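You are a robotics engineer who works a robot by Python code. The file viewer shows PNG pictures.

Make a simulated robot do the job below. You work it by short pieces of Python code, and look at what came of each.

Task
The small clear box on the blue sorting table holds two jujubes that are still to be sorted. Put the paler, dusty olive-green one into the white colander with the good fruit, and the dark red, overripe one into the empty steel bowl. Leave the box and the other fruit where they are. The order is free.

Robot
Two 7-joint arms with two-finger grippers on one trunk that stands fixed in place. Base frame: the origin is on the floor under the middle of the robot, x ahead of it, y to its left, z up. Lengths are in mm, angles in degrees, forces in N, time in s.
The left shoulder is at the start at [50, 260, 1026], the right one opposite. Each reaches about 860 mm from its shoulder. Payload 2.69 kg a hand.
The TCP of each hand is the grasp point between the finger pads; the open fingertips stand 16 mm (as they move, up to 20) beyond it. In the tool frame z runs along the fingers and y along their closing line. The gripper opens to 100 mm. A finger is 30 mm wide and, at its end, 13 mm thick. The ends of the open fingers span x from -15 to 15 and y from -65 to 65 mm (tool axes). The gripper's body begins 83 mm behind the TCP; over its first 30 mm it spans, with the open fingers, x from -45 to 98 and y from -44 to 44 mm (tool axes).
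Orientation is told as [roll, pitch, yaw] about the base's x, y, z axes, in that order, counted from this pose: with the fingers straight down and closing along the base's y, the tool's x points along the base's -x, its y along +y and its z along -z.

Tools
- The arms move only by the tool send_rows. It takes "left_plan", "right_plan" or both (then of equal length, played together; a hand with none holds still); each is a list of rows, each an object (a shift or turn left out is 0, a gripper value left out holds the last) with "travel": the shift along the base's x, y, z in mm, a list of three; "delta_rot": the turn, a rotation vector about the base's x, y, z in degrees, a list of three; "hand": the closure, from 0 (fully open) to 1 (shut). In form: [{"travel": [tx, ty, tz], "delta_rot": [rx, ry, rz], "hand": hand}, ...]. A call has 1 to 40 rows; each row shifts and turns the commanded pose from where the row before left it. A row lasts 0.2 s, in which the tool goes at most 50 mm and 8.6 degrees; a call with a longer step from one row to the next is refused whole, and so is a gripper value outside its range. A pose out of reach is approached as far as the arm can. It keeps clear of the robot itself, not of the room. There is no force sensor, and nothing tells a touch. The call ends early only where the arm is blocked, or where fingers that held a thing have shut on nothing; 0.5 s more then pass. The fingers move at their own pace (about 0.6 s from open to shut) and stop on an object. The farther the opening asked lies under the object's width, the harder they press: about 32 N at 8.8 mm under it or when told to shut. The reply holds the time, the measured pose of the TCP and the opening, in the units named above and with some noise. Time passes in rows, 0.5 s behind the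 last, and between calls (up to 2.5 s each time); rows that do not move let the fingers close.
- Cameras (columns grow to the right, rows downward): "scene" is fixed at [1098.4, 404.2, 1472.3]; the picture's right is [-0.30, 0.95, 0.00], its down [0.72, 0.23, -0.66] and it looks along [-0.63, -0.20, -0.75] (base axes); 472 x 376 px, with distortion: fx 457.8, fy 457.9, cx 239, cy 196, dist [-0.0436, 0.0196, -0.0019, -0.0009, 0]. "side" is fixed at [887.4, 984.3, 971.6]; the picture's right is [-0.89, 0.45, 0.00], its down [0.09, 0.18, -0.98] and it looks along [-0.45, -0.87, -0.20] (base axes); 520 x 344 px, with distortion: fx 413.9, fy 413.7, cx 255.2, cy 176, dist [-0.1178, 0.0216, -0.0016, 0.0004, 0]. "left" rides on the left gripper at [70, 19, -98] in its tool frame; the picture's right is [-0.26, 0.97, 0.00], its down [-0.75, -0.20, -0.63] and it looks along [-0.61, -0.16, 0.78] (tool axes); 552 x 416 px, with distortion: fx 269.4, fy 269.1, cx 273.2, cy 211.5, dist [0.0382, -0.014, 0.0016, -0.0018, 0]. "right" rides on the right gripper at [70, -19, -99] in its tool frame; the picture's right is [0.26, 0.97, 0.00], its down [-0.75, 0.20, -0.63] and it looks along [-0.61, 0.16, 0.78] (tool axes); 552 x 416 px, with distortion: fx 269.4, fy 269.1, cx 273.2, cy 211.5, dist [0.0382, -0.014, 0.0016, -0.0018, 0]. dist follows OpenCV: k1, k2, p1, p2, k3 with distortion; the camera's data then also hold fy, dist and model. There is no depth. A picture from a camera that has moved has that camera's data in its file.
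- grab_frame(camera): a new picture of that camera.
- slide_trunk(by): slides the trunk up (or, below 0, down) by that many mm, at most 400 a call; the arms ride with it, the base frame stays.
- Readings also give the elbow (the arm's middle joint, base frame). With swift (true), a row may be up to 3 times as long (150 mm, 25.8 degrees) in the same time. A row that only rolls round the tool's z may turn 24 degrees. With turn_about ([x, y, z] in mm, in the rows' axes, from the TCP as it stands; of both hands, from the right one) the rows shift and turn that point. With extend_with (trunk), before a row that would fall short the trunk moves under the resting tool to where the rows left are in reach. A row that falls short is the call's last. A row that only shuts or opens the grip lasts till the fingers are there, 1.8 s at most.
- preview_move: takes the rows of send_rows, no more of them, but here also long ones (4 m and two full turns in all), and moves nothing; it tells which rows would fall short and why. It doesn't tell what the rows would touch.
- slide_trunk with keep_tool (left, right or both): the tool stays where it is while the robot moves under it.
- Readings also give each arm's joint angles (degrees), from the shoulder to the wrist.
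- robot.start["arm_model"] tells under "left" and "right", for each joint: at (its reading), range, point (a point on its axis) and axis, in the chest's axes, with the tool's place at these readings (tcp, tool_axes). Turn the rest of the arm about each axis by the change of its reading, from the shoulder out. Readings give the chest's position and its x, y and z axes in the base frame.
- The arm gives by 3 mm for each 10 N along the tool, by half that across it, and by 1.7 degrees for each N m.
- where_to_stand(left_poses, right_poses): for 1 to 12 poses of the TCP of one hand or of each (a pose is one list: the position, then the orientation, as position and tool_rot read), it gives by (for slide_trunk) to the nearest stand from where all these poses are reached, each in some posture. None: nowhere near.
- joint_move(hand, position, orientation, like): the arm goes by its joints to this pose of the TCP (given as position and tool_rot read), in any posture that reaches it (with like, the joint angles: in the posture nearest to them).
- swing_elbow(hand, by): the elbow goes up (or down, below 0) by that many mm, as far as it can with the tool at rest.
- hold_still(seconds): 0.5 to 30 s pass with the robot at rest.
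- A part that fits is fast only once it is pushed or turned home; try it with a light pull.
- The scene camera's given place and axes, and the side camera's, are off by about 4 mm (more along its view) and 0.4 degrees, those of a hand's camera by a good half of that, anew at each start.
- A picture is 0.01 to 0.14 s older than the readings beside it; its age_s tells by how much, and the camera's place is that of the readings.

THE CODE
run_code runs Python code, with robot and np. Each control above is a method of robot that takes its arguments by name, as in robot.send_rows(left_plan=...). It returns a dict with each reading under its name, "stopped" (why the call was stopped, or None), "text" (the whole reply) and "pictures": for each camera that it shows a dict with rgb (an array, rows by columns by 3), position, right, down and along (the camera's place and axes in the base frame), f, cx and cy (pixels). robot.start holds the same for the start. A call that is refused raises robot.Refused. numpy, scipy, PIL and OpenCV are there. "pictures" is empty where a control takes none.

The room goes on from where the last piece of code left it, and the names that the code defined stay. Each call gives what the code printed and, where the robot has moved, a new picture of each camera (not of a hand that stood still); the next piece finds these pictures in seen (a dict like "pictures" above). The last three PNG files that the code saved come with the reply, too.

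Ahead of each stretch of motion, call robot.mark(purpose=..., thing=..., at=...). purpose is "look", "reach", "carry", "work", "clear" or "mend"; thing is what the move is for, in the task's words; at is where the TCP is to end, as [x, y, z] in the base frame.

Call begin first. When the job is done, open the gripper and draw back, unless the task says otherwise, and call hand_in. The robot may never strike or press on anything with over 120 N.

Request:
begin()

```text
The code runs in /workdir/runs/start0.
clock: 0.0
left_position: [440.7, 430.5, 990.0]
left_tool_rot: [0.0, -0.2, 0.0]
left_opening: 99.9
left_joint angles: [-21.9, 123.1, 28.0, 97.6, 120.5, -88.2, 21.4]
left_elbow: [137.0, 527.1, 1194.2]
right_position: [444.7, -4.3, 992.6]
right_tool_rot: [0.0, -0.1, 0.0]
right_opening: 100.0
right_joint angles: [95.6, 8.2, -67.0, 86.6, -85.5, 114.0, -99.6]
right_elbow: [380.6, -288.7, 1064.9]
trunk travel left (down, up): [-84.0, 239.0]
chest position: [-0.5, 0.3, 1025.9]
chest axes: [[1.0, 0.0002, 0.0], [-0.0002, 1.0, 0.0], [0.0, 0.0, 1.0]]
at 0 s; pictures: scene, right, left, side
```

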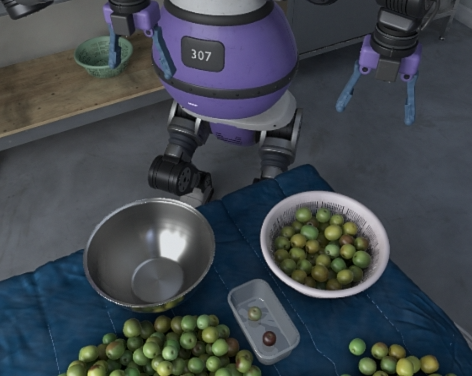

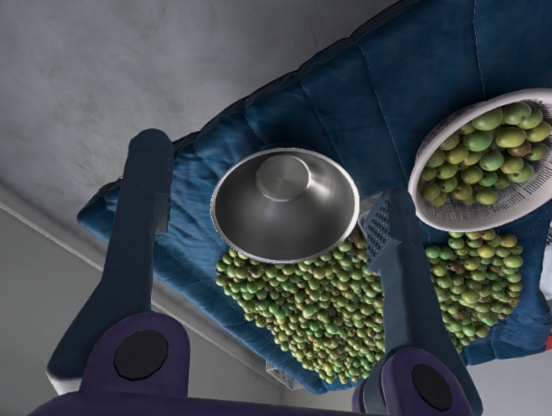

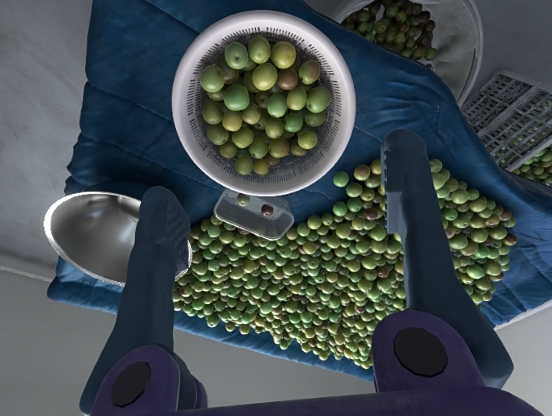

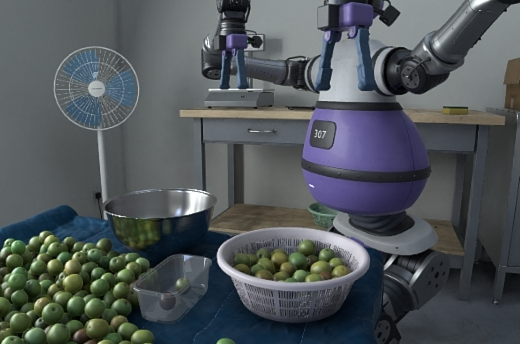

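```python
import cv2
from PIL import Image
P=robot.start['pictures']
for k,v in P.items():
    print(k,{a:b for a,b in v.items() if a!='rgb'})
print({k:v for k,v in robot.start.items() if k not in('pictures',)})
def crop(pic,x0,y0,x1,y1,s,name):
    im=Image.fromarray(np.asarray(pic['rgb']).astype(np.uint8)).crop((x0,y0,x1,y1)).resize(((x1-x0)*s,(y1-y0)*s),Image.BICUBIC)
    im.save(name)
crop(P['scene'],210,260,320,376,8,'a.png')
crop(P['side'],120,240,230,335,8,'b.png')
crop(P['left'],200,170,310,255,8,'c.png')
```

```text
scene {'position': array([1098.4,  404.2, 1472.3]), 'right': array([-0.303,  0.953,  0.   ]), 'down': array([ 0.7184,  0.2284, -0.657 ]), 'along': array([-0.6261, -0.1991, -0.7539]), 'f': 457.8, 'cx': 239.0, 'cy': 196.0, 'fy': 457.9, 'dist': array([-0.0436,  0.0196, -0.0019, -0.0009,  0.    ]), 'model': 'radial', 'age_s': 0.099}
right {'position': array([ 373.1,  -24.1, 1089.9]), 'right': array([-2.600e-01,  9.656e-01, -2.000e-04]), 'down': array([0.7495, 0.202 , 0.6304]), 'along': array([ 0.6088,  0.1637, -0.7762]), 'f': 269.4, 'cx': 273.2, 'cy': 211.5, 'fy': 269.1, 'dist': array([ 0.0382, -0.014 ,  0.0016, -0.0018,  0.    ]), 'model': 'radial', 'age_s': 0.048}
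left {'position': array([ 370.1,  448.8, 1087.6]), 'right': array([0.2575, 0.9663, 0.0011]), 'down': array([ 0.7505, -0.2008,  0.6297]), 'along': array([ 0.6087, -0.1613, -0.7769]), 'f': 269.4, 'cx': 273.2, 'cy': 211.5, 'fy': 269.1, 'dist': array([ 0.0382, -0.014 ,  0.0016, -0.0018,  0.    ]), 'model': 'radial', 'age_s': 0.021}
side {'position': array([887.4, 984.3, 971.6]), 'right': array([-0.8908,  0.4545,  0.    ]), 'down': array([ 0.0908,  0.1779, -0.9798]), 'along': array([-0.4453, -0.8728, -0.1998]), 'f': 413.9, 'cx': 255.2, 'cy': 176.0, 'fy': 413.7, 'dist': array([-0.1178,  0.0216, -0.0016,  0.0004,  0.    ]), 'model': 'radial', 'age_s': 0.103}
{'stopped': None, 'text': 'clock: 0.0\nleft_position: [440.7, 430.5, 990.0]\nleft_tool_rot: [0.0, -0.2, 0.0]\nleft_opening: 99.9\nleft_joint angles: [-21.9, 123.1, 28.0, 97.6, 120.5, -88.2, 21.4]\nleft_elbow: [137.0, 527.1, 1194.2]\nright_position: [444.7, -4.3, 992.6]\nright_tool_rot: [0.0, -0.1, 0.0]\nright_opening: 100.0\nright_joint angles: [95.6, 8.2, -67.0, 86.6, -85.5, 114.0, -99.6]\nright_elbow: [380.6, -288.7, 1064.9]\ntrunk travel left (down, up): [-84.0, 239.0]\nchest position: [-0.5, 0.3, 1025.9]\nchest axes: [[1.0, 0.0002, 0.0], [-0.0002, 1.0, 0.0], [0.0, 0.0, 1.0]]', 'clock': 0.0, 'left_position': [440.7, 430.5, 990.0], 'left_tool_rot': [0.0, -0.2, 0.0], 'left_opening': 99.9, 'left_joint angles': [-21.9, 123.1, 28.0, 97.6, 120.5, -88.2, 21.4], 'left_elbow': [137.0, 527.1, 1194.2], 'right_position': [444.7, -4.3, 992.6], 'right_tool_rot': [0.0, -0.1, 0.0], 'right_opening': 100.0, 'right_joint angles': [95.6, 8.2, -67.0, 86.6, -85.5, 114.0, -99.6], 'right_elbow': [380.6, -288.7, 1064.9], 'trunk travel left (down, up)': [-84.0, 239.0], 'chest position': [-0.5, 0.3, 1025.9], 'chest axes': [[1.0, 0.0002, 0.0], [-0.0002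, 1.0, 0.0], [0.0, 0.0, 1.0]], 'arm_model': {'left': {'at': [-21.88, 123.12, 27.99, 97.58, 120.49, -88.2, 21.41], 'range': [[-66.0, 170.0], [-23.0, 147.0], [-147.0, 147.0], [2.0, 144.0], [-164.0, 164.0], [-115.0, 115.0], [-172.0, 172.0]], 'point': [[50.0, 191.4, 0.0], [50.0, 260.0, 0.0], [70.2, 342.9, 50.2], [136.5, 531.3, 168.0], [238.4, 509.9, 175.0], [440.9, 430.5, 168.1], [440.9, 430.5, 113.1]], 'axis': [[0.0, -1.0, 0.0], [0.928, 0.0, -0.3726], [-0.2036, -0.8376, -0.507], [0.16, 0.4824, -0.8612], [-0.9306, 0.3646, 0.0314], [-0.3648, -0.9311, -0.0002], [-0.0002, -0.0002, 1.0]], 'slides': [False, False, False, False, False, False, False], 'tcp': [440.9, 430.6, -36.9], 'tool_axes': [[-1.0, -0.0002, -0.0002], [-0.0002, 1.0, 0.0002], [0.0002, 0.0002, -1.0]]}, 'right': {'at': [95.56, 8.22, -67.04, 86.59, -85.49, 113.95, -99.57], 'range': [[-66.0, 170.0], [-23.0, 147.0], [-147.0, 147.0], [2.0, 144.0], [-164.0, 164.0], [-115.0, 115.0], [-172.0, 172.0]], 'point': [[50.0, -191.4, 0.0], [50.0, -260.0, 0.0], [147.5, -274.2, 9.5], [376.9, -289.0, 39.7], [412.0, -200.6, 82.7], [445.0, -4.5, 171.0], [445.0, -4.5, 116.0]], 'axis': [[0.0, -1.0, 0.0], [0.097, 0.0, -0.9953], [0.9851, -0.143, 0.096], [-0.1448, -0.3861, 0.911], [0.1516, 0.9012, 0.406], [-0.9861, 0.1659, 0.0], [0.0, 0.0, -1.0]], 'slides': [False, False, False, False, False, False, False], 'tcp': [445.0, -4.5, -34.0], 'tool_axes': [[-1.0, -0.0004, 0.0], [-0.0004, 1.0, 0.0], [0.0, 0.0, -1.0]]}}}
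at 0 s; pictures: a.png, b.png, c.png
```

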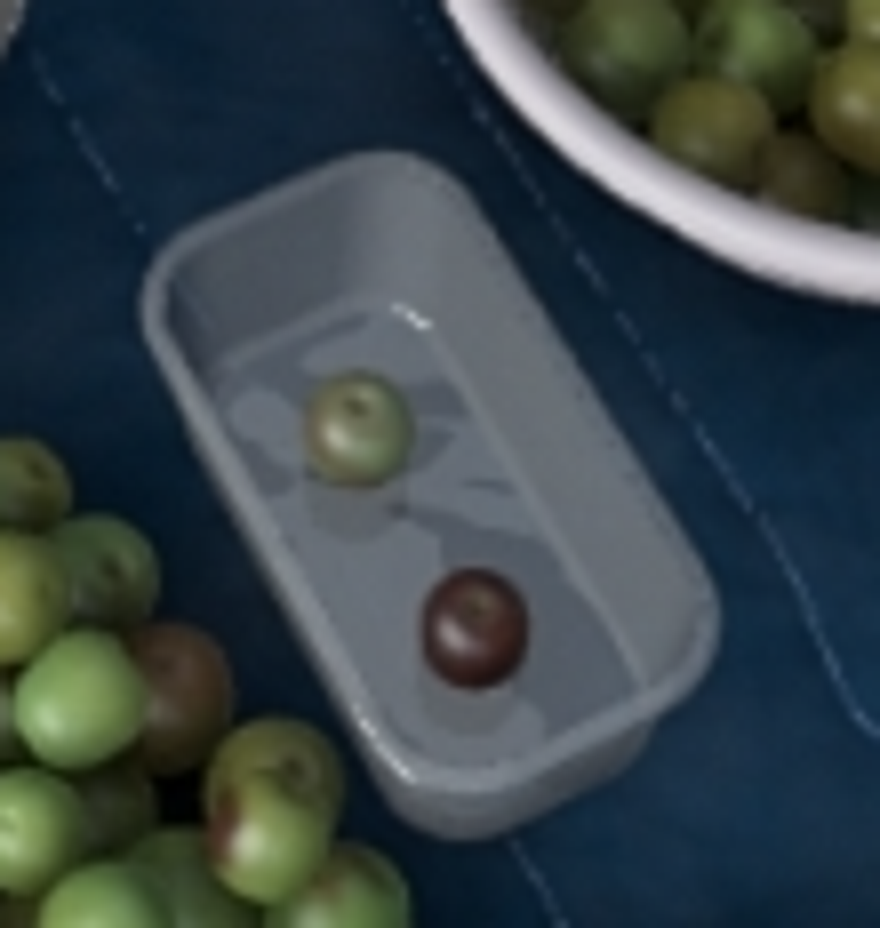

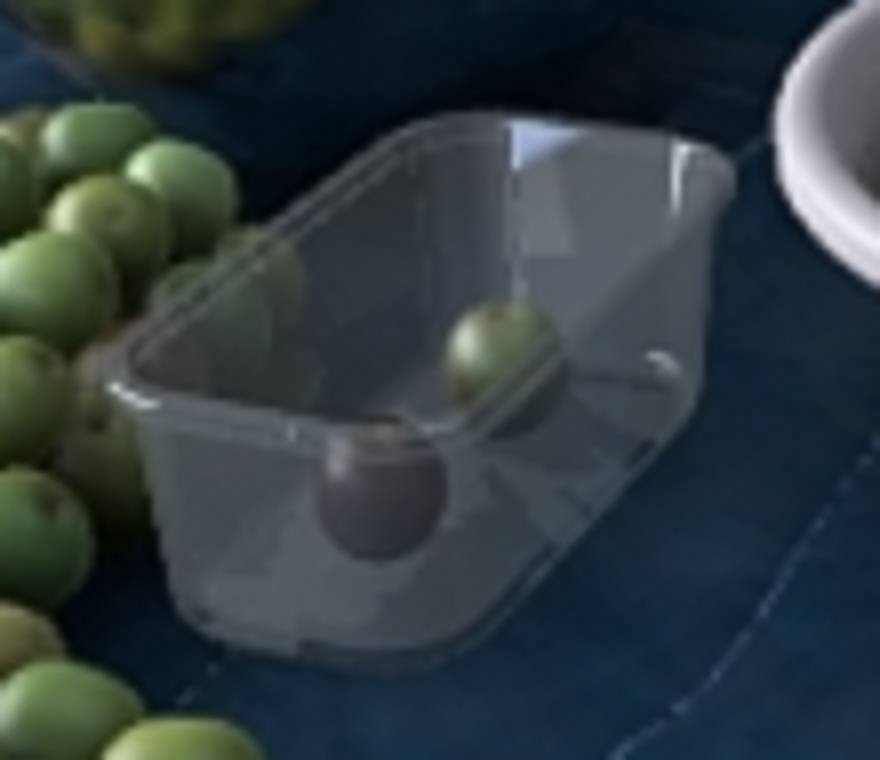

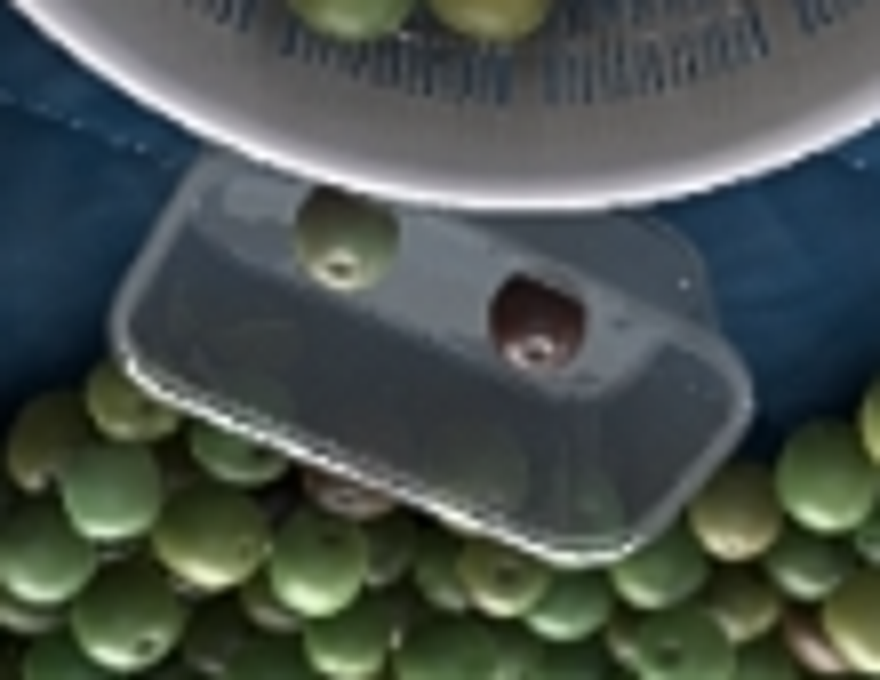

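```python
def Kd(p):
    return np.array([[p['f'],0,p['cx']],[0,p['fy'],p['cy']],[0,0,1.]]),np.array(p['dist'],float)
def Rc(p):
    R=np.array([p['right'],p['down'],p['along']],float)
    u,s,vt=np.linalg.svd(R); return u@vt
def ray(p,u,v):
    K,d=Kd(p)
    x=cv2.undistortPoints(np.array([[[u,v]]],float),K,d)[0,0]
    r=Rc(p).T@np.array([x[0],x[1],1]); return np.array(p['position'],float),r/np.linalg.norm(r)
def proj(p,X):
    K,d=Kd(p); X=np.atleast_2d(np.array(X,float))
    Xc=(X-np.array(p['position']))@Rc(p).T
    return cv2.projectPoints(Xc,np.zeros(3),np.zeros(3),K,d)[0][:,0]
def tri(rays):
    A=np.zeros((3,3));b=np.zeros(3)
    for o,r in rays:
        M=np.eye(3)-np.outer(r,r);A+=M;b+=M@o
    X=np.linalg.solve(A,b)
    return X,[round(float(np.linalg.norm(np.cross(X-o,r))),1) for o,r in rays]
def atz(p,u,v,z):
    o,r=ray(p,u,v); return o+r*(z-o[2])/r[2]
def cp(x0,y0,s,x,y): return x0+x/s-0.5,y0+y/s-0.5
sc=lambda x,y:ray(P['scene'],*cp(210,260,8,x,y))
sd=lambda x,y:ray(P['side'],*cp(120,240,8,x,y))
lf=lambda x,y:ray(P['left'],*cp(200,170,8,x,y))
np.set_printoptions(precision=1,suppress=True)
G=[sc(359,429),sd(505,366),lf(347,238)]
Rr=[sc(474,628),sd(381,490),lf(537,320)]
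for r in (G,Rr):
    print(tri(r),tri(r[:2]),tri([r[0],r[2]]),tri(r[1:]))
    X=tri(r)[0]
    print([np.linalg.norm(X-o) for o,_ in r])
g0=tri(G)[0];r0=tri(Rr)[0]
print('diam', 110/8/457.8*(g0-P['scene']['position'])@P['scene']['along'], 108/8/457.8*(r0-P['scene']['position'])@P['scene']['along'],130/8/413.9*(r0-P['side']['position'])@P['side']['along'],145/8/413.9*(r0-P['side']['position'])@P['side']['along'])
crop(P['scene'],70,170,410,376,3,'a.png')
crop(P['side'],90,170,390,344,4,'b.png')
crop(P['left'],30,0,370,300,3,'c.png')
```

```text
(array([685.5, 301.3, 623.7]), [4.2, 3.7, 3.0]) (array([687.6, 305. , 626.4]), [3.1, 3.1]) (array([683.1, 302.1, 625.6]), [2.8, 2.8]) (array([687.4, 296.9, 620.3]), [0.8, 0.8])
[np.float64(949.3262039773891), np.float64(792.6105003460783), np.float64(580.074805750153)]
(array([726.9, 342.6, 621.7]), [4.3, 3.4, 3.3]) (array([728.5, 346.4, 624.3]), [2.9, 2.9]) (array([724.5, 343.1, 623.6]), [3.2, 3.2]) (array([728.9, 338.4, 618.4]), [0.5, 0.5])
[np.float64(930.2793138115832), np.float64(748.3077188534771), np.float64(596.3808990035585)]
diam 27.594841893246482 26.13214360930201 27.539200622011236 30.716800693781764
at 0 s; pictures: a.png, b.png, c.png
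```

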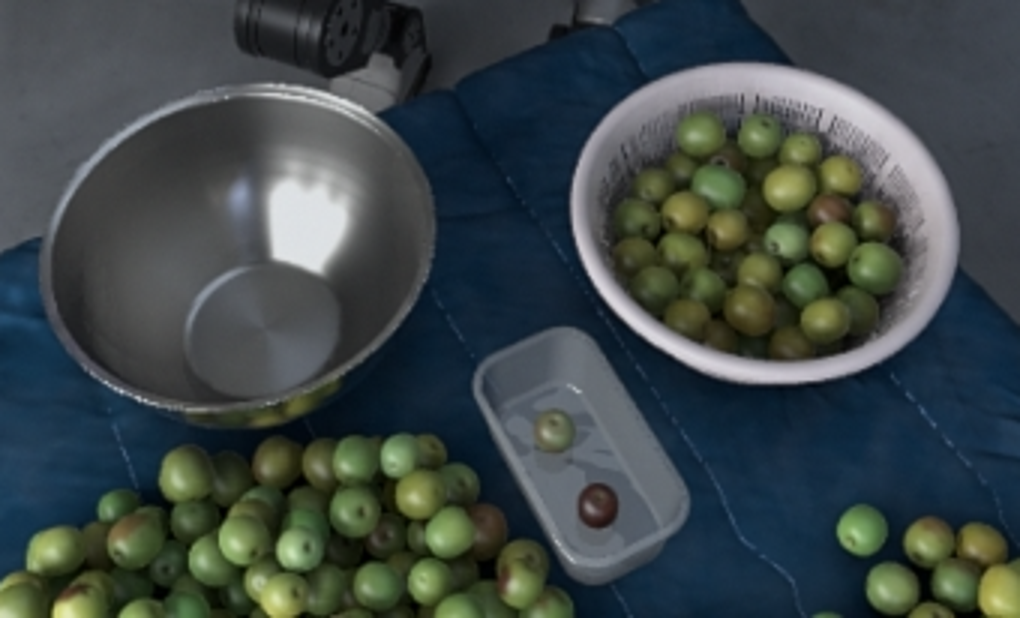

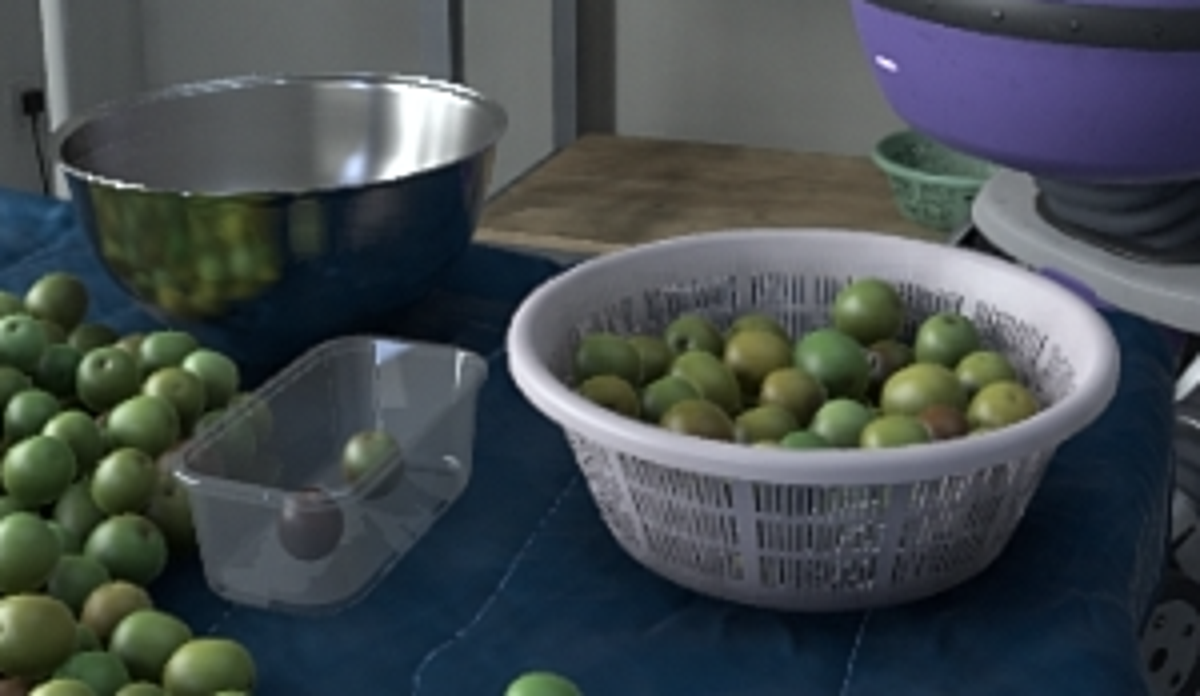

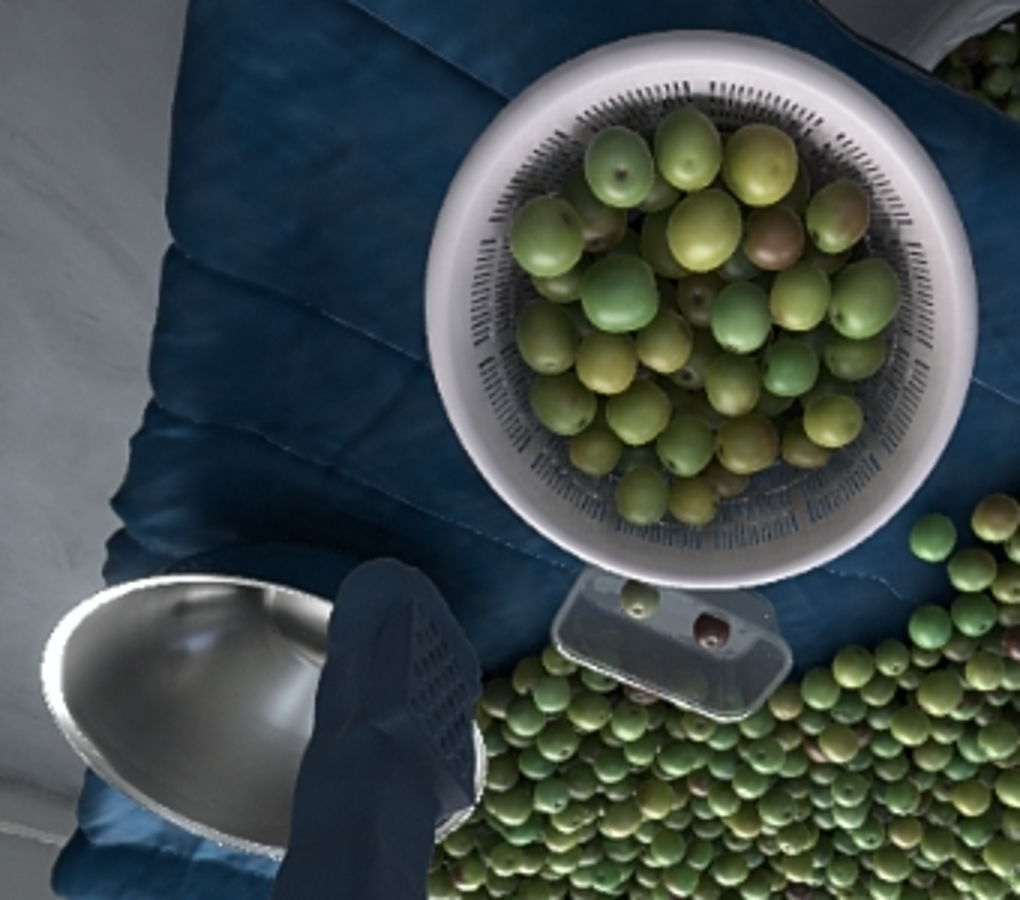

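```python
from scipy.optimize import least_squares
S=lambda pts:[(P['scene'],)+cp(70,170,3,*q) for q in pts]
D=lambda pts:[(P['side'],)+cp(90,170,4,*q) for q in pts]
L=lambda pts:[(P['left'],)+cp(30,0,3,*q) for q in pts]
def fitc(obs,x0):
    def f(x): return [np.linalg.norm(atz(p,u,v,x[2])[:2]-x[:2])-x[3] for p,u,v in obs]
    def f2(x):
        t=np.linspace(0,2*np.pi,1500);C=np.c_[x[0]+x[3]*np.cos(t),x[1]+x[3]*np.sin(t),t*0+x[2]]
        return [np.min(np.linalg.norm(proj(p,C)-[u,v],axis=1)) for p,u,v in obs]
    r=least_squares(f,x0); return r.x,np.array(f2(r.x))
col=S([(571,210),(750,62),(959,235),(790,384),(640,333),(900,118)])+D([(508,345),(1119,355),(800,229)])+L([(426,300),(700,30),(977,320),(710,588)])
print('col',fitc(col,[520,400,700,130]))
bw=S([(40,270),(260,84),(437,220),(220,414),(120,135)])+D([(52,145),(508,120),(330,74),(240,196)])+L([(41,670),(180,574)])+[(P['right'],210,210),(P['right'],359,203),(P['right'],285,148),(P['right'],285,263)]
print('bowl',fitc(bw,[640,80,700,130]))
S8=lambda pts:[(P['scene'],)+cp(210,260,8,*q) for q in pts]
D8=lambda pts:[(P['side'],)+cp(120,240,8,*q) for q in pts]
L8=lambda pts:[(P['left'],)+cp(200,170,8,*q) for q in pts]
bx=S8([(140,305),(165,245),(260,192),(385,150),(460,185),(560,330),(660,490),(720,615),(690,690),(590,745),(455,795),(375,765),(280,590),(200,445)])+D8([(105,378),(200,285),(330,180),(460,113),(600,118),(700,140),(737,180),(200,418),(380,445)])+L8([(108,325),(150,230),(135,385),(300,465),(480,540),(585,568),(690,500),(753,400)])
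def sdf(q,x):
    c,s=np.cos(x[3]),np.sin(x[3]);d=q[:2]-x[:2]
    a=np.abs([c*d[0]+s*d[1],-s*d[0]+c*d[1]])-np.array([x[4],x[5]])+x[6]
    return np.linalg.norm(np.maximum(a,0))+min(max(a),0)-x[6]
r=least_squares(lambda x:[sdf(atz(p,u,v,x[2]),x) for p,u,v in bx],[705,320,670,0.7,85,45,20])
print(r.x,np.degrees(r.x[3]),r.fun)
box=r.x
for X in (g0,r0):
    c,s=np.cos(box[3]),np.sin(box[3]);d=X[:2]-box[:2];print([c*d[0]+s*d[1],-s*d[0]+c*d[1]])
print(tri([ray(P['scene'],*cp(70,170,3,263,333)),ray(P['right'],283,177)]))
```

```text
col (array([512.5, 401. , 695.3, 134.2]), array([1.4, 0.5, 1.4, 1.6, 0.1, 1.7, 1.9, 2.1, 0.1, 0.8, 1.6, 4.1, 1.3]))
bowl (array([662.9,  76.9, 726.9, 129.2]), array([2. , 0.6, 2. , 0.2, 2.1, 1.4, 2.2, 0.4, 0.4, 1. , 0.2, 1.6, 1.8,
       0.8, 1.4]))
[705.1 322.9 662.5   0.8  81.7  47.   29.5] 45.35285162719077 [-3.8 -2.1 -1.1  1.   1.4  2.1  1.3  1.7  1.  -0.6 -1.  -0.8 -3.4 -3.8
  3.8 -0.9  1.5  2.   1.4 -2.8 -4.7  3.2  2.5  2.3  2.4  1.8  1.8  2.8
  1.  -4.4 -5.2]
[np.float64(-29.071243540348377), np.float64(-1.2564061332060064)]
[np.float64(29.350754252359117), np.float64(-1.6520312780219868)]
(array([661. ,  76.1, 598.4]), [1.2, 1.2])
at 0 s; pictures: none, as the robot has not moved
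```

```python
from scipy.spatial.transform import Rotation as Ro
crop(P['scene'],320,0,450,135,7,'a.png')
crop(P['side'],190,0,420,110,5,'b.png')
crop(P['scene'],85,0,190,90,8,'c.png')
R0=np.diag([-1.,1,-1])
def Rtool(rpy): return Ro.from_euler('xyz',rpy,degrees=True).as_matrix()@R0
def rpy_of(R): return Ro.from_matrix(R@R0.T).as_euler('xyz',degrees=True)
def ori(yaw,tilt,tdir):
    # fingers lean so that the tip points along azimuth tdir
    ax=np.array([np.sin(np.radians(tdir)),-np.cos(np.radians(tdir)),0])
    return Ro.from_rotvec(ax*np.radians(tilt)).as_matrix()@Rtool([0,0,yaw])
print(ori(0,20,0)[:,2]*100)
for nm,X in (('g',g0),('r',r0)):
  for yaw,td in ((45,45),(-135,45),(135,-45),(0,5),(180,5)):
    out=[]
    for t in (0,5,10,15,20,25,30):
        w=robot.where_to_stand(left_poses=[list(map(float,X+[0,0,3]))+list(map(float,rpy_of(ori(yaw,t,td))))])
        out.append((t,w.get('by')))
    print(nm,yaw,td,out)
print(w)
```

```text
[ 34.2   0.  -94. ]
g 45 45 [(0, None), (5, None), (10, None), (15, None), (20, None), (25, 0.0), (30, 0.0)]
g -135 45 [(0, None), (5, None), (10, None), (15, None), (20, None), (25, 0.0), (30, 0.0)]
g 135 -45 [(0, None), (5, None), (10, None), (15, None), (20, None), (25, None), (30, 0.0)]
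g 0 5 [(0, None), (5, None), (10, None), (15, 0.0), (20, 0.0), (25, 0.0), (30, 0.0)]
g 180 5 [(0, None), (5, None), (10, None), (15, 0.0), (20, 0.0), (25, 0.0), (30, 0.0)]
r 45 45 [(0, None), (5, None), (10, None), (15, None), (20, None), (25, None), (30, None)]
r -135 45 [(0, None), (5, None), (10, None), (15, None), (20, None), (25, None), (30, None)]
r 135 -45 [(0, None), (5, None), (10, None), (15, None), (20, None), (25, None), (30, None)]
r 0 5 [(0, None), (5, None), (10, None), (15, None), (20, None), (25, None), (30, None)]
r 180 5 [(0, None), (5, None), (10, None), (15, None), (20, None), (25, None), (30, None)]
{'stopped': None, 'text': 'by: None', 'by': None, 'pictures': {}}
at 0 s; pictures: scene, side, a.png, b.png, c.png
```

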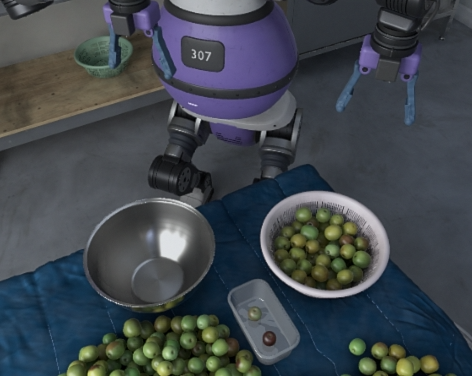

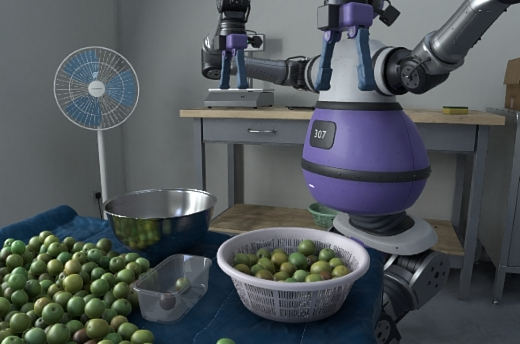

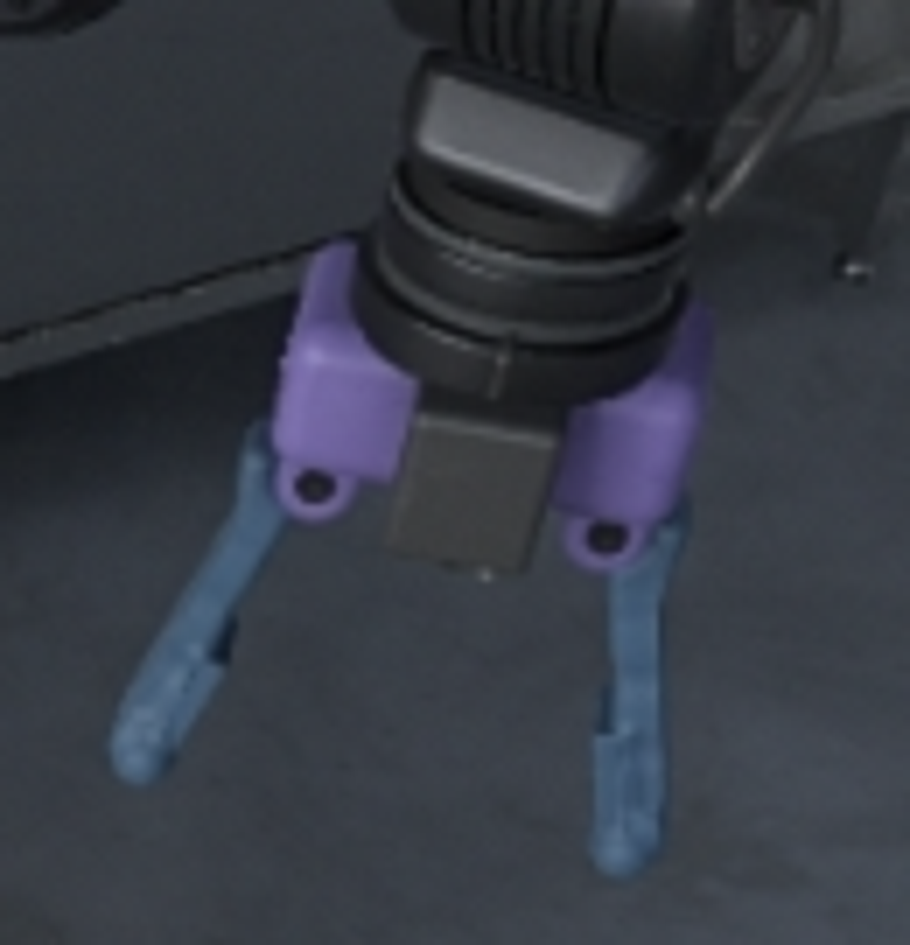

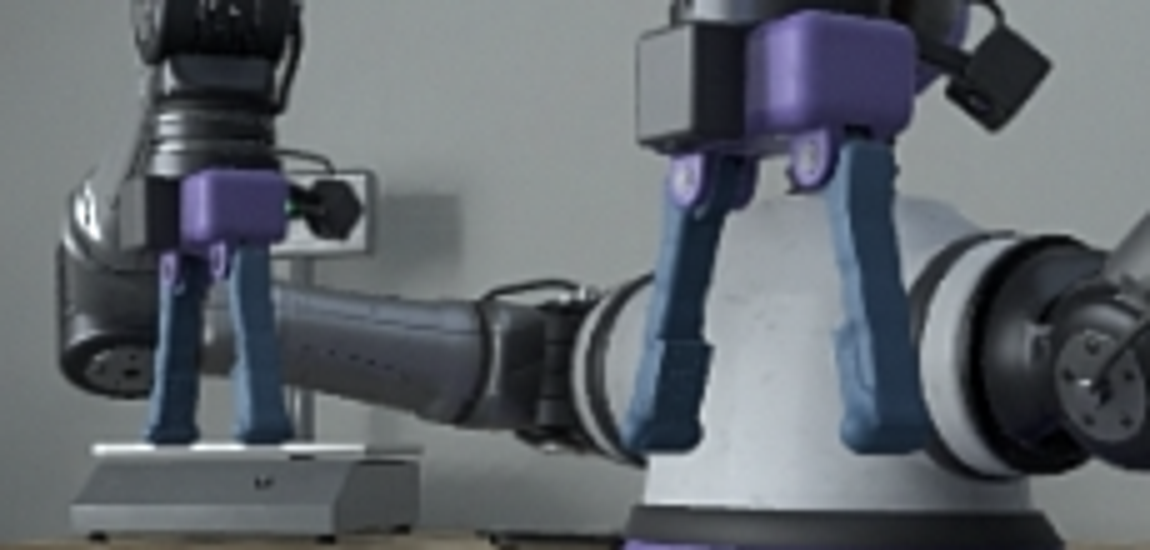

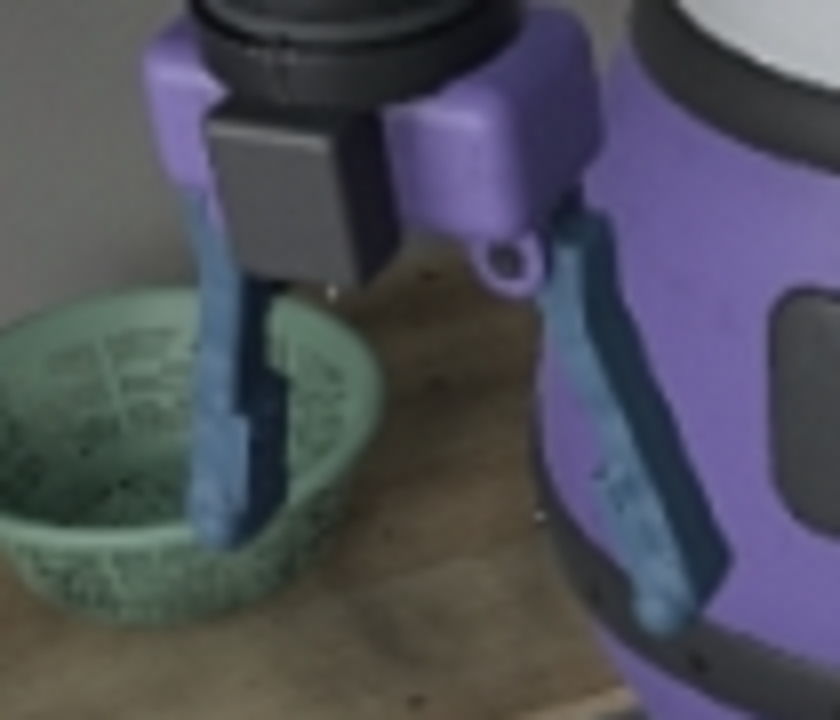

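```python
M=robot.start['arm_model']['left']
def fk(q,chest=np.array([-0.5,0.3,1025.9])):
    T=np.eye(4);pts=[]
    for i in range(7):
        a=np.array(M['axis'][i]);a/=np.linalg.norm(a);p=np.array(M['point'][i])
        pts.append(T[:3,:3]@p+T[:3,3]+chest)
        R=Ro.from_rotvec(a*np.radians(q[i]-M['at'][i])).as_matrix()
        A=np.eye(4);A[:3,:3]=R;A[:3,3]=p-R@p;T=T@A
    return T[:3,:3]@np.array(M['tcp'])+T[:3,3]+chest,T[:3,:3]@np.array(M['tool_axes']).T,np.array(pts)
for e in (2,10,20,30,40,50,60):
    q=list(M['at']);q[3]=e;p=fk(q)[2];print(e,np.linalg.norm(p[5]-p[1]))
p0=np.array(robot.start['left_position']);Rs=Rtool(robot.start['left_tool_rot'])
def row(pa,Ra,pb,Rb,h=None):
    d={'travel':[float(v) for v in np.array(pb)-pa],'delta_rot':[float(v) for v in Ro.from_matrix(Rb@Ra.T).as_rotvec(degrees=True)]}
    if h is not None:d['hand']=float(h)
    return d
for yaw,t,td in ((-135,25,25),(135,20,5),(45,20,20),(-45,20,5)):
    R=ori(yaw,t,td);X=r0+[0,0,5];A=X-R[:,2]*110
    w=robot.preview_move(left_plan=[row(p0,Rs,A,R),row(A,R,X,R)])
    print(yaw,t,td,w['text'])
```

```text
2 650.6465167939446
10 651.0588783357292
20 647.116139168878
30 638.249640738644
40 624.5269128071668
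50 606.0524773428624
60 582.9670610708265
-135 25 25 left hand would fall short: row 1, 2 (row 1: joint 1, 2 at its end (1 is at the shoulder); short by 90.0 mm and 33.0 degrees; another posture of the arm reaches the last pose; with extend_with the robot looks for a place from which the rows are in reach)
135 20 5 left hand would fall short: row 1, 2 (row 1: joint 1, 2 at its end (1 is at the shoulder); short by 58.0 mm and 21.0 degrees; another posture of the arm reaches the last pose; with extend_with the robot looks for a place from which the rows are in reach)
45 20 20 left hand would fall short: row 1, 2 (row 1: joint 1, 2 at its end (1 is at the shoulder); short by 79.0 mm and 10.0 degrees; another posture of the arm reaches the last pose; with extend_with the robot looks for a place from which the rows are in reach)
-45 20 5 left hand would fall short: row 1, 2 (row 1: joint 1, 2 at its end (1 is at the shoulder); short by 71.0 mm and 9.0 degrees; another posture of the arm reaches the last pose; with extend_with the robot looks for a place from which the rows are in reach)
at 0 s; pictures: scene, side
```

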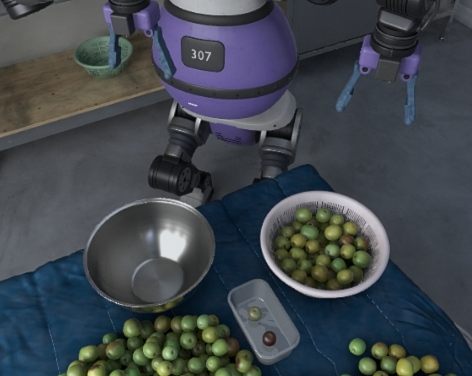

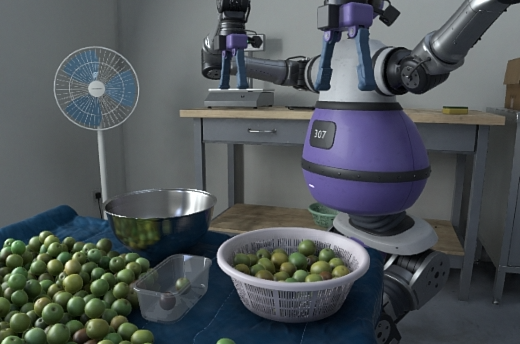

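```python
def corr(p,obs):
    # small camera rotation so known points hit their pixels
    a=np.mean([ray(p,*uv)[1] for X,uv in obs],0);b=np.mean([(X-p['position'])/np.linalg.norm(X-p['position']) for X,uv in obs],0)
    R=Ro.from_rotvec(np.cross(a,b)).as_matrix();q=dict(p)
    for k in('right','down','along'):q[k]=R@p[k]
    return q
Q={'scene':corr(P['scene'],[(g0,cp(210,260,8,359,429)),(r0,cp(210,260,8,474,628))]),
   'side':corr(P['side'],[(g0,cp(120,240,8,505,366)),(r0,cp(120,240,8,381,490))]),
   'left':corr(P['left'],[(g0,cp(200,170,8,347,238)),(r0,cp(200,170,8,537,320))])}
def sw(obs): return [([Q[k] for k in Q if P[k] is p][0],u,v) for p,u,v in obs]
r=least_squares(lambda x:[sdf(atz(p,u,v,x[2]),x) for p,u,v in sw(bx)],[705,320,670,0.7,85,45,20])
print(r.x,np.degrees(r.x[3]),r.fun);box=r.x
def tobox(X):
    c,s=np.cos(box[3]),np.sin(box[3]);d=np.array(X)[...,:2]-box[:2];return np.stack([c*d[...,0]+s*d[...,1],-s*d[...,0]+c*d[...,1]],-1)
print(tobox(g0),tobox(r0))
fl=S8([(225,365),(300,328),(380,298),(430,330),(520,480),(640,675),(460,840),(560,812),(645,755)])+D8([(178,615),(280,655),(400,672),(480,635),(600,520),(698,410)])
for z in (604,608):
    print(z,[tuple(np.round(tobox(atz(p,u,v,z))).astype(int).tolist()) for p,u,v in sw(fl)])
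print('table corner',atz(P['scene'],310,164,605),atz(P['scene'],200,206,605),atz(P['scene'],400,270,605))
crop(P['scene'],130,80,340,230,5,'a.png')
crop(P['side'],310,190,470,344,5,'b.png')
```

```text
[705.9 321.8 663.    0.8  82.   45.4  27.8] 44.69349267099686 [-0.2 -1.  -1.4 -0.9 -1.1  0.4  0.3  0.1 -0.3 -0.9  0.2  2.2  0.7  0.9
 -0.3 -3.5 -0.5  1.8  3.8  0.6  0.3  1.2  2.1 -1.6 -0.6 -1.1  0.5  0.9
 -0.  -1.7 -1. ]
[-28.8  -0.3] [29.6  0. ]
604 [(-69, -18), (-70, 5), (-68, 27), (-54, 35), (-6, 35), (53, 35), (68, -24), (73, 0), (71, 26), (64, -30), (70, -2), (68, 25), (49, 34), (-3, 36), (-59, 34)]
608 [(-67, -19), (-68, 4), (-66, 26), (-52, 33), (-4, 33), (54, 34), (70, -25), (75, -1), (72, 25), (70, -26), (76, 2), (73, 28), (55, 37), (3, 39), (-52, 38)]
table corner [212.2 322.1 605. ] [438.4  93.4 605. ] [477.6 581.4 605. ]
at 0 s; pictures: a.png, b.png
```

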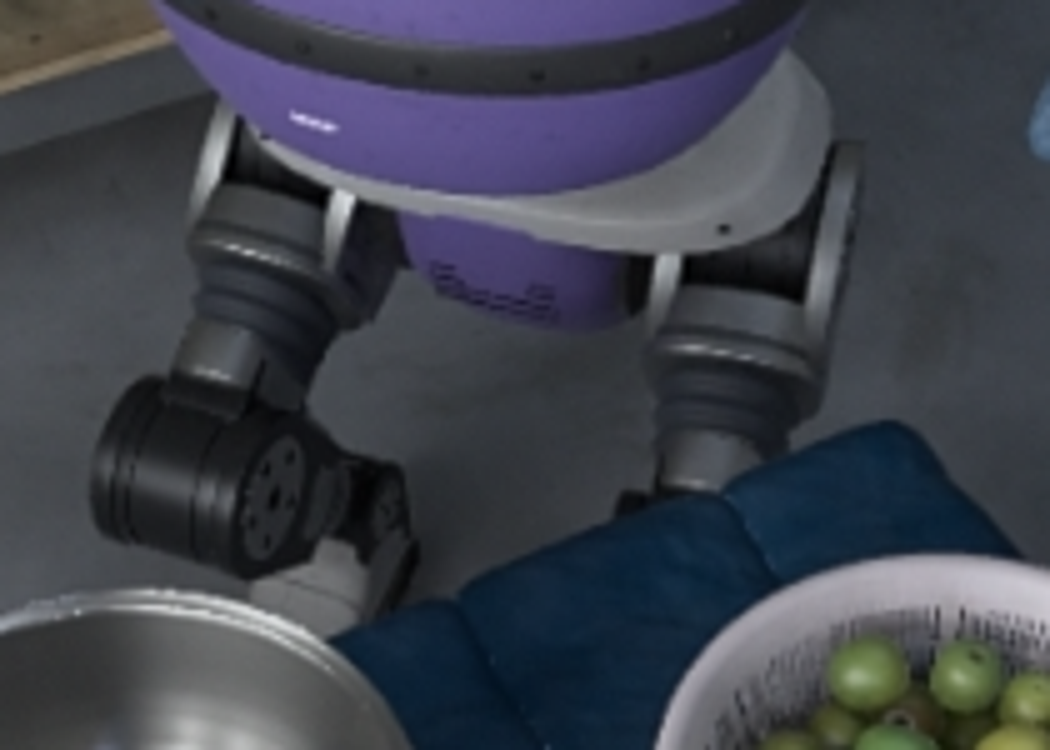

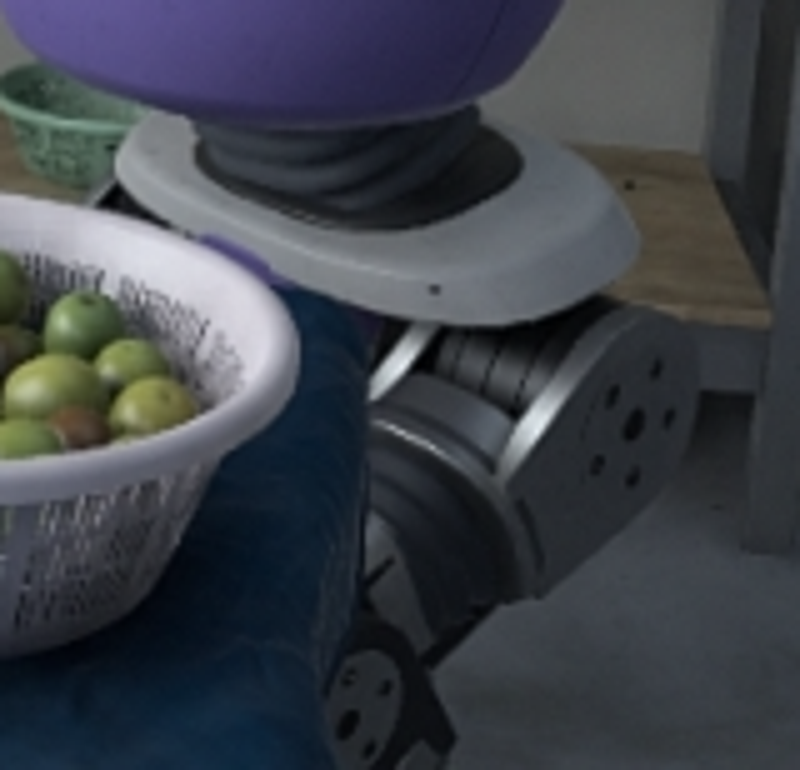

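```python
def atx(p,u,v,x):
    o,r=ray(p,u,v); return o+r*(x-o[0])/r[0]
for q in [(315,487),(605,537),(140,755),(625,850),(245,435),(688,520),(225,665),(595,735),(170,640),(663,700)]:
    print(q,atx(P['scene'],*cp(320,0,7,*q),456)-p0)
colc=fitc(sw(col),[520,400,700,130])[0];bowl=fitc(sw(bw[:-4])+bw[-4:],[640,80,700,130])[0];print(colc,bowl)
for z in (400,350,300,250):print(z,robot.where_to_stand(left_poses=[[450,500,z,0,0,0]])['by'])
def gpts(op):
    F=[]
    for s in(-1,1):
        for t in np.linspace(0,1,14):
            yc=32+(op/2+7-32)*t;z=-75+88.5*t
            for x in (-15,0,15):
                for dy in(-6.5,6.5):F.append([x,s*(yc+dy),z])
    B=[[x,y,z] for x in(-45,0,45) for y in(-44,0,44) for z in(-83,-113,-150,-200)]
    C=[[x,y,z] for x in(50,75,98) for y in(-5,20,44) for z in(-83,-105,-130)]
    return np.array(F),np.array(B+C,float)
def boxclear(W):
    ab=np.abs(tobox(W));t=np.clip((W[:,2]-605)/58,0,1);rr=18+6*t
    a=ab-np.c_[69+9*t,34.5+7*t]+rr[:,None]
    sd=np.linalg.norm(np.maximum(a,0),axis=1)+np.minimum(a.max(1),0)-rr
    up=W[:,2]-664
    return np.where(up>0,np.hypot(up,np.maximum(np.abs(sd-2)-2,0)),-sd)
def ringclear(W,c): 
    d=np.linalg.norm(W[:,:2]-c[:2],axis=1)-c[3];return np.where(W[:,2]>c[2],np.hypot(np.maximum(d,0),W[:,2]-c[2]),d)
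F,B=gpts(38)
for nm,X,O,ts in(('g',g0,r0,(10,)),('r',r0,g0,(18,))):
  for yaw in(45,30,15,0,-30,-45,135,160,180,-150,-135):
    for t in ts:
      for td in (0,25):
        R=ori(yaw,t,td);T=X-R[:,2]*10
        Fw=T+F@R.T;Bw=T+B@R.T
        print(nm,yaw,t,td,'reach %.0f fing %.1f other %.1f body %.0f col %.0f bowl %.0f'%(np.linalg.norm(T-205*R[:,2]-[50,260,946]),boxclear(Fw).min(),np.linalg.norm(Fw-O,axis=1).min()-14,boxclear(Bw).min(),ringclear(Bw,colc).min(),ringclear(Bw,bowl).min()))
```

```text
(315, 487) [ 15.3 -26.2  79.2]
(605, 537) [15.3 36.9 79.6]
(140, 755) [ 15.3 -52.1  -1.2]
(625, 850) [15.3 63.  -1.3]
(245, 435) [ 15.3 -43.5  88.9]
(688, 520) [15.3 52.5 87.2]
(225, 665) [ 15.3 -37.   28.7]
(595, 735) [15.3 48.1 28.7]
(170, 640) [ 15.3 -50.6  32.7]
(663, 700) [15.3 59.9 41.3]
[513.5 399.9 695.7 134.2] [662.6  76.3 727.9 128.9]
400 None
350 None
300 None
250 None
g 45 10 0 reach 610 fing 0.8 other 33.0 body 44 col 8 bowl 33
g 45 10 25 reach 612 fing 3.2 other 33.1 body 44 col 12 bowl 27
g 30 10 0 reach 610 fing -1.8 other 27.2 body 43 col 1 bowl 36
g 30 10 25 reach 612 fing 0.9 other 27.3 body 43 col 2 bowl 29
g 15 10 0 reach 610 fing -1.9 other 21.3 body 44 col 1 bowl 44
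g 15 10 25 reach 612 fing 0.5 other 21.5 body 43 col 3 bowl 37
g 0 10 0 reach 610 fing 0.8 other 13.4 body 43 col 3 bowl 52
g 0 10 25 reach 612 fing 2.2 other 13.8 body 43 col 4 bowl 45
g -30 10 0 reach 610 fing 5.4 other 10.1 body 45 col 4 bowl 37
g -30 10 25 reach 612 fing 3.7 other 10.3 body 45 col 9 bowl 31
g -45 10 0 reach 610 fing 7.6 other 11.9 body 45 col 7 bowl 33
g -45 10 25 reach 612 fing 6.0 other 12.1 body 44 col 12 bowl 27
g 135 10 0 reach 610 fing 7.6 other 11.9 body 45 col 9 bowl 3
g 135 10 25 reach 612 fing 6.0 other 12.1 body 44 col 12 bowl -2
g 160 10 0 reach 610 fing 5.2 other 8.7 body 44 col 14 bowl 41
g 160 10 25 reach 612 fing 3.4 other 9.0 body 45 col 19 bowl 35
g 180 10 0 reach 610 fing 0.8 other 13.4 body 44 col 12 bowl 52
g 180 10 25 reach 612 fing 2.2 other 13.8 body 44 col 16 bowl 45
g -150 10 0 reach 610 fing -1.8 other 27.2 body 45 col 9 bowl 36
g -150 10 25 reach 612 fing 0.9 other 27.3 body 44 col 11 bowl 29
g -135 10 0 reach 610 fing 0.8 other 33.0 body 45 col 9 bowl 33
g -135 10 25 reach 612 fing 3.2 other 33.1 body 44 col 13 bowl 27
r 45 18 0 reach 628 fing -5.0 other 31.8 body 22 col -4 bowl 66
r 45 18 25 reach 631 fing 0.4 other 31.0 body 19 col 4 bowl 52
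r 30 18 0 reach 628 fing -7.6 other 25.5 body 22 col -27 bowl 77
r 30 18 25 reach 631 fing -1.8 other 24.6 body 18 col -19 bowl 62
r 15 18 0 reach 628 fing -7.7 other 19.4 body 25 col -41 bowl 83
r 15 18 25 reach 631 fing -1.7 other 18.8 body 22 col -35 bowl 68
r 0 18 0 reach 628 fing -4.0 other 10.9 body 31 col -42 bowl 94
r 0 18 25 reach 631 fing 0.9 other 10.2 body 27 col -39 bowl 79
r -30 18 0 reach 628 fing 7.8 other 7.4 body 28 col -32 bowl 83
r -30 18 25 reach 631 fing 8.5 other 6.0 body 27 col -29 bowl 67
r -45 18 0 reach 628 fing 9.3 other 8.9 body 32 col -18 bowl 77
r -45 18 25 reach 631 fing 10.4 other 7.5 body 30 col 3 bowl 62
r 135 18 0 reach 628 fing 9.3 other 8.9 body 32 col 3 bowl 52
r 135 18 25 reach 631 fing 10.4 other 7.5 body 30 col 10 bowl 38
r 160 18 0 reach 628 fing 3.1 other 5.7 body 28 col 16 bowl 88
r 160 18 25 reach 631 fing 7.6 other 4.4 body 29 col 22 bowl 74
r 180 18 0 reach 628 fing -4.0 other 10.9 body 33 col 8 bowl 94
r 180 18 25 reach 631 fing 0.9 other 10.2 body 34 col 14 bowl 79
r -150 18 0 reach 628 fing -7.6 other 25.5 body 36 col -1 bowl 77
r -150 18 25 reach 631 fing -1.8 other 24.6 body 36 col 5 bowl 62
r -135 18 0 reach 628 fing -5.0 other 31.8 body 31 col 3 bowl 77
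r -135 18 25 reach 631 fing 0.4 other 31.0 body 29 col 10 bowl 61
at 0 s; pictures: scene, side
```

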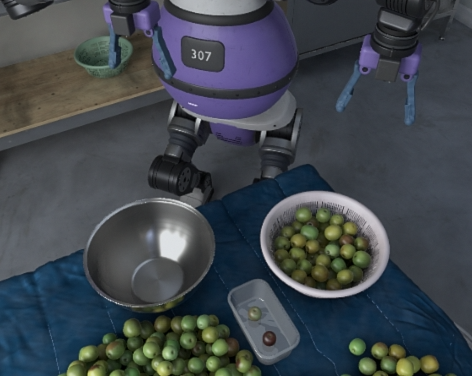

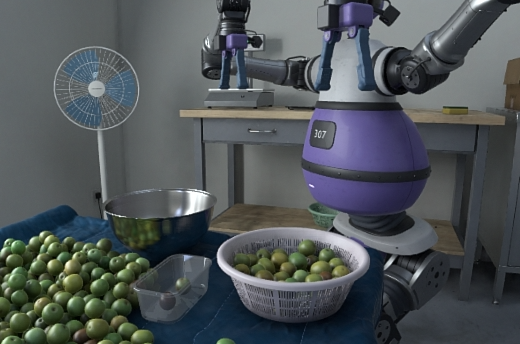

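```python
def aty(p,u,v,y):
    o,r=ray(p,u,v); return o+r*(y-o[1])/r[1]
for y in(180,200,220):print('knee L',aty(P['side'],379.6,334,y))
for y in(-80,-100,-120):print('knee R',aty(P['scene'],185,179,y))
for z in (400,350,300,250,200):print(z,robot.where_to_stand(left_poses=[[100,600,z,0,0,0]])['by'])
rg=np.array(M['range']);q0=np.array(M['at'])
def ik(T,R,qi,cz=1025.9,j3=None,w=0.02):
    def f(q):
        p,Rr,_=fk(q,np.array([-0.5,0.3,cz]))
        e=list(p-T)+list(Ro.from_matrix(Rr@R.T).as_rotvec(degrees=True)*3)+list((q-qi)*w)
        if j3 is not None:e.append((q[2]-j3))
        return e
    r=least_squares(f,np.clip(qi,rg[:,0]+3,rg[:,1]-3),bounds=(rg[:,0]+2,rg[:,1]-2));return r.x,np.linalg.norm(r.fun[:6])
Rg=ori(145,8,-15)
A=g0-Rg[:,2]*140+[0,0,80];print(A,rpy_of(Rg))
for j3 in(-120,-90,-60,-30,0,28):
  for seed in([70,30,j3,50,100,-70,0],[70,30,j3,50,-80,70,0]):
    for j7 in(-120,120):
        seed[6]=j7
        q,e=ik(A,Rg,np.array(seed,float),j3=j3,w=0.001)
        if e<1:
            path=[fk(q0+(q-q0)*t) for t in np.linspace(0,1,21)]
            d=(A-p0)/np.linalg.norm(A-p0)
            print(q,'elbow',fk(q)[2][3],'dev %.0f minz %.0f maxtilt %.0f'%(max(np.linalg.norm(np.cross(p[0]-p0,d)) for p in path),min(p[0][2] for p in path),max(np.degrees(np.arccos(-p[1][2,2]*0.9999)) for p in path)))
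```

```text
knee L [ 55.  180.  260.1]
knee L [ 75.7 200.  277.8]
knee L [ 96.4 220.  295.5]
knee R [164.7 -80.  368.5]
knee R [ 126.2 -100.   322.9]
knee R [  87.6 -120.   277.3]
400 0.0
350 0.0
300 None
250 None
200 None
[666.7 306.4 842.3] [ -2.8   7.5 144.8]
[ 105.3   29.7 -120.    56.1  112.9  -71.8  165.9] elbow [ 336.9  408.8 1094.4] dev 214 minz 732 maxtilt 37
[ 105.3   29.7 -120.    56.2  -67.1   71.8  -14. ] elbow [ 336.8  408.8 1094.3] dev 329 minz 815 maxtilt 85
[ 105.3   29.7 -120.    56.2  -67.1   71.8  -14. ] elbow [ 336.8  408.8 1094.3] dev 329 minz 815 maxtilt 85
[ 91.9  32.8 -90.   56.1  89.6 -83.8 168.4] elbow [ 337.6  422.3 1035.4] dev 223 minz 753 maxtilt 28
[ 91.9  32.8 -90.   56.2 -90.4  83.8 -11.6] elbow [ 337.6  422.3 1035.3] dev 331 minz 826 maxtilt 93
[ 91.9  32.8 -90.   56.2 -90.4  83.8 -11.6] elbow [ 337.6  422.3 1035.3] dev 331 minz 826 maxtilt 93
[ 78.4  29.7 -60.   56.1  66.8 -95.8 165.9] elbow [340.7 408.8 976.5] dev 233 minz 765 maxtilt 21
[  78.4   29.7  -60.    56.2 -113.2   95.8  -14.1] elbow [340.7 408.8 976.4] dev 332 minz 828 maxtilt 101
[  78.4   29.7  -60.    56.2 -113.2   95.8  -14.1] elbow [340.7 408.8 976.4] dev 332 minz 828 maxtilt 101
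[  68.1   20.3  -30.    56.1   39.8 -106.8  157.6] elbow [346.3 365.6 925.3] dev 253 minz 766 maxtilt 17
[  68.1   20.3  -30.    56.1 -140.3  106.8  -22.4] elbow [346.3 365.5 925.3] dev 337 minz 827 maxtilt 109
[  68.1   20.3  -30.    56.1 -140.3  106.8  -22.4] elbow [346.3 365.5 925.3] dev 337 minz 827 maxtilt 109
[  64.1    5.9   -0.    56.2    5.7 -112.8  142.5] elbow [353.7 294.  900.7] dev 283 minz 762 maxtilt 19
[  67.6   -8.1   28.    56.2  -27.7 -110.   126.8] elbow [359.6 223.  917.3] dev 319 minz 760 maxtilt 29
[  67.6   -8.1   28.    56.2  -27.7 -110.   126.8] elbow [359.6 223.  917.3] dev 319 minz 760 maxtilt 29
at 0 s; pictures: scene, side
```

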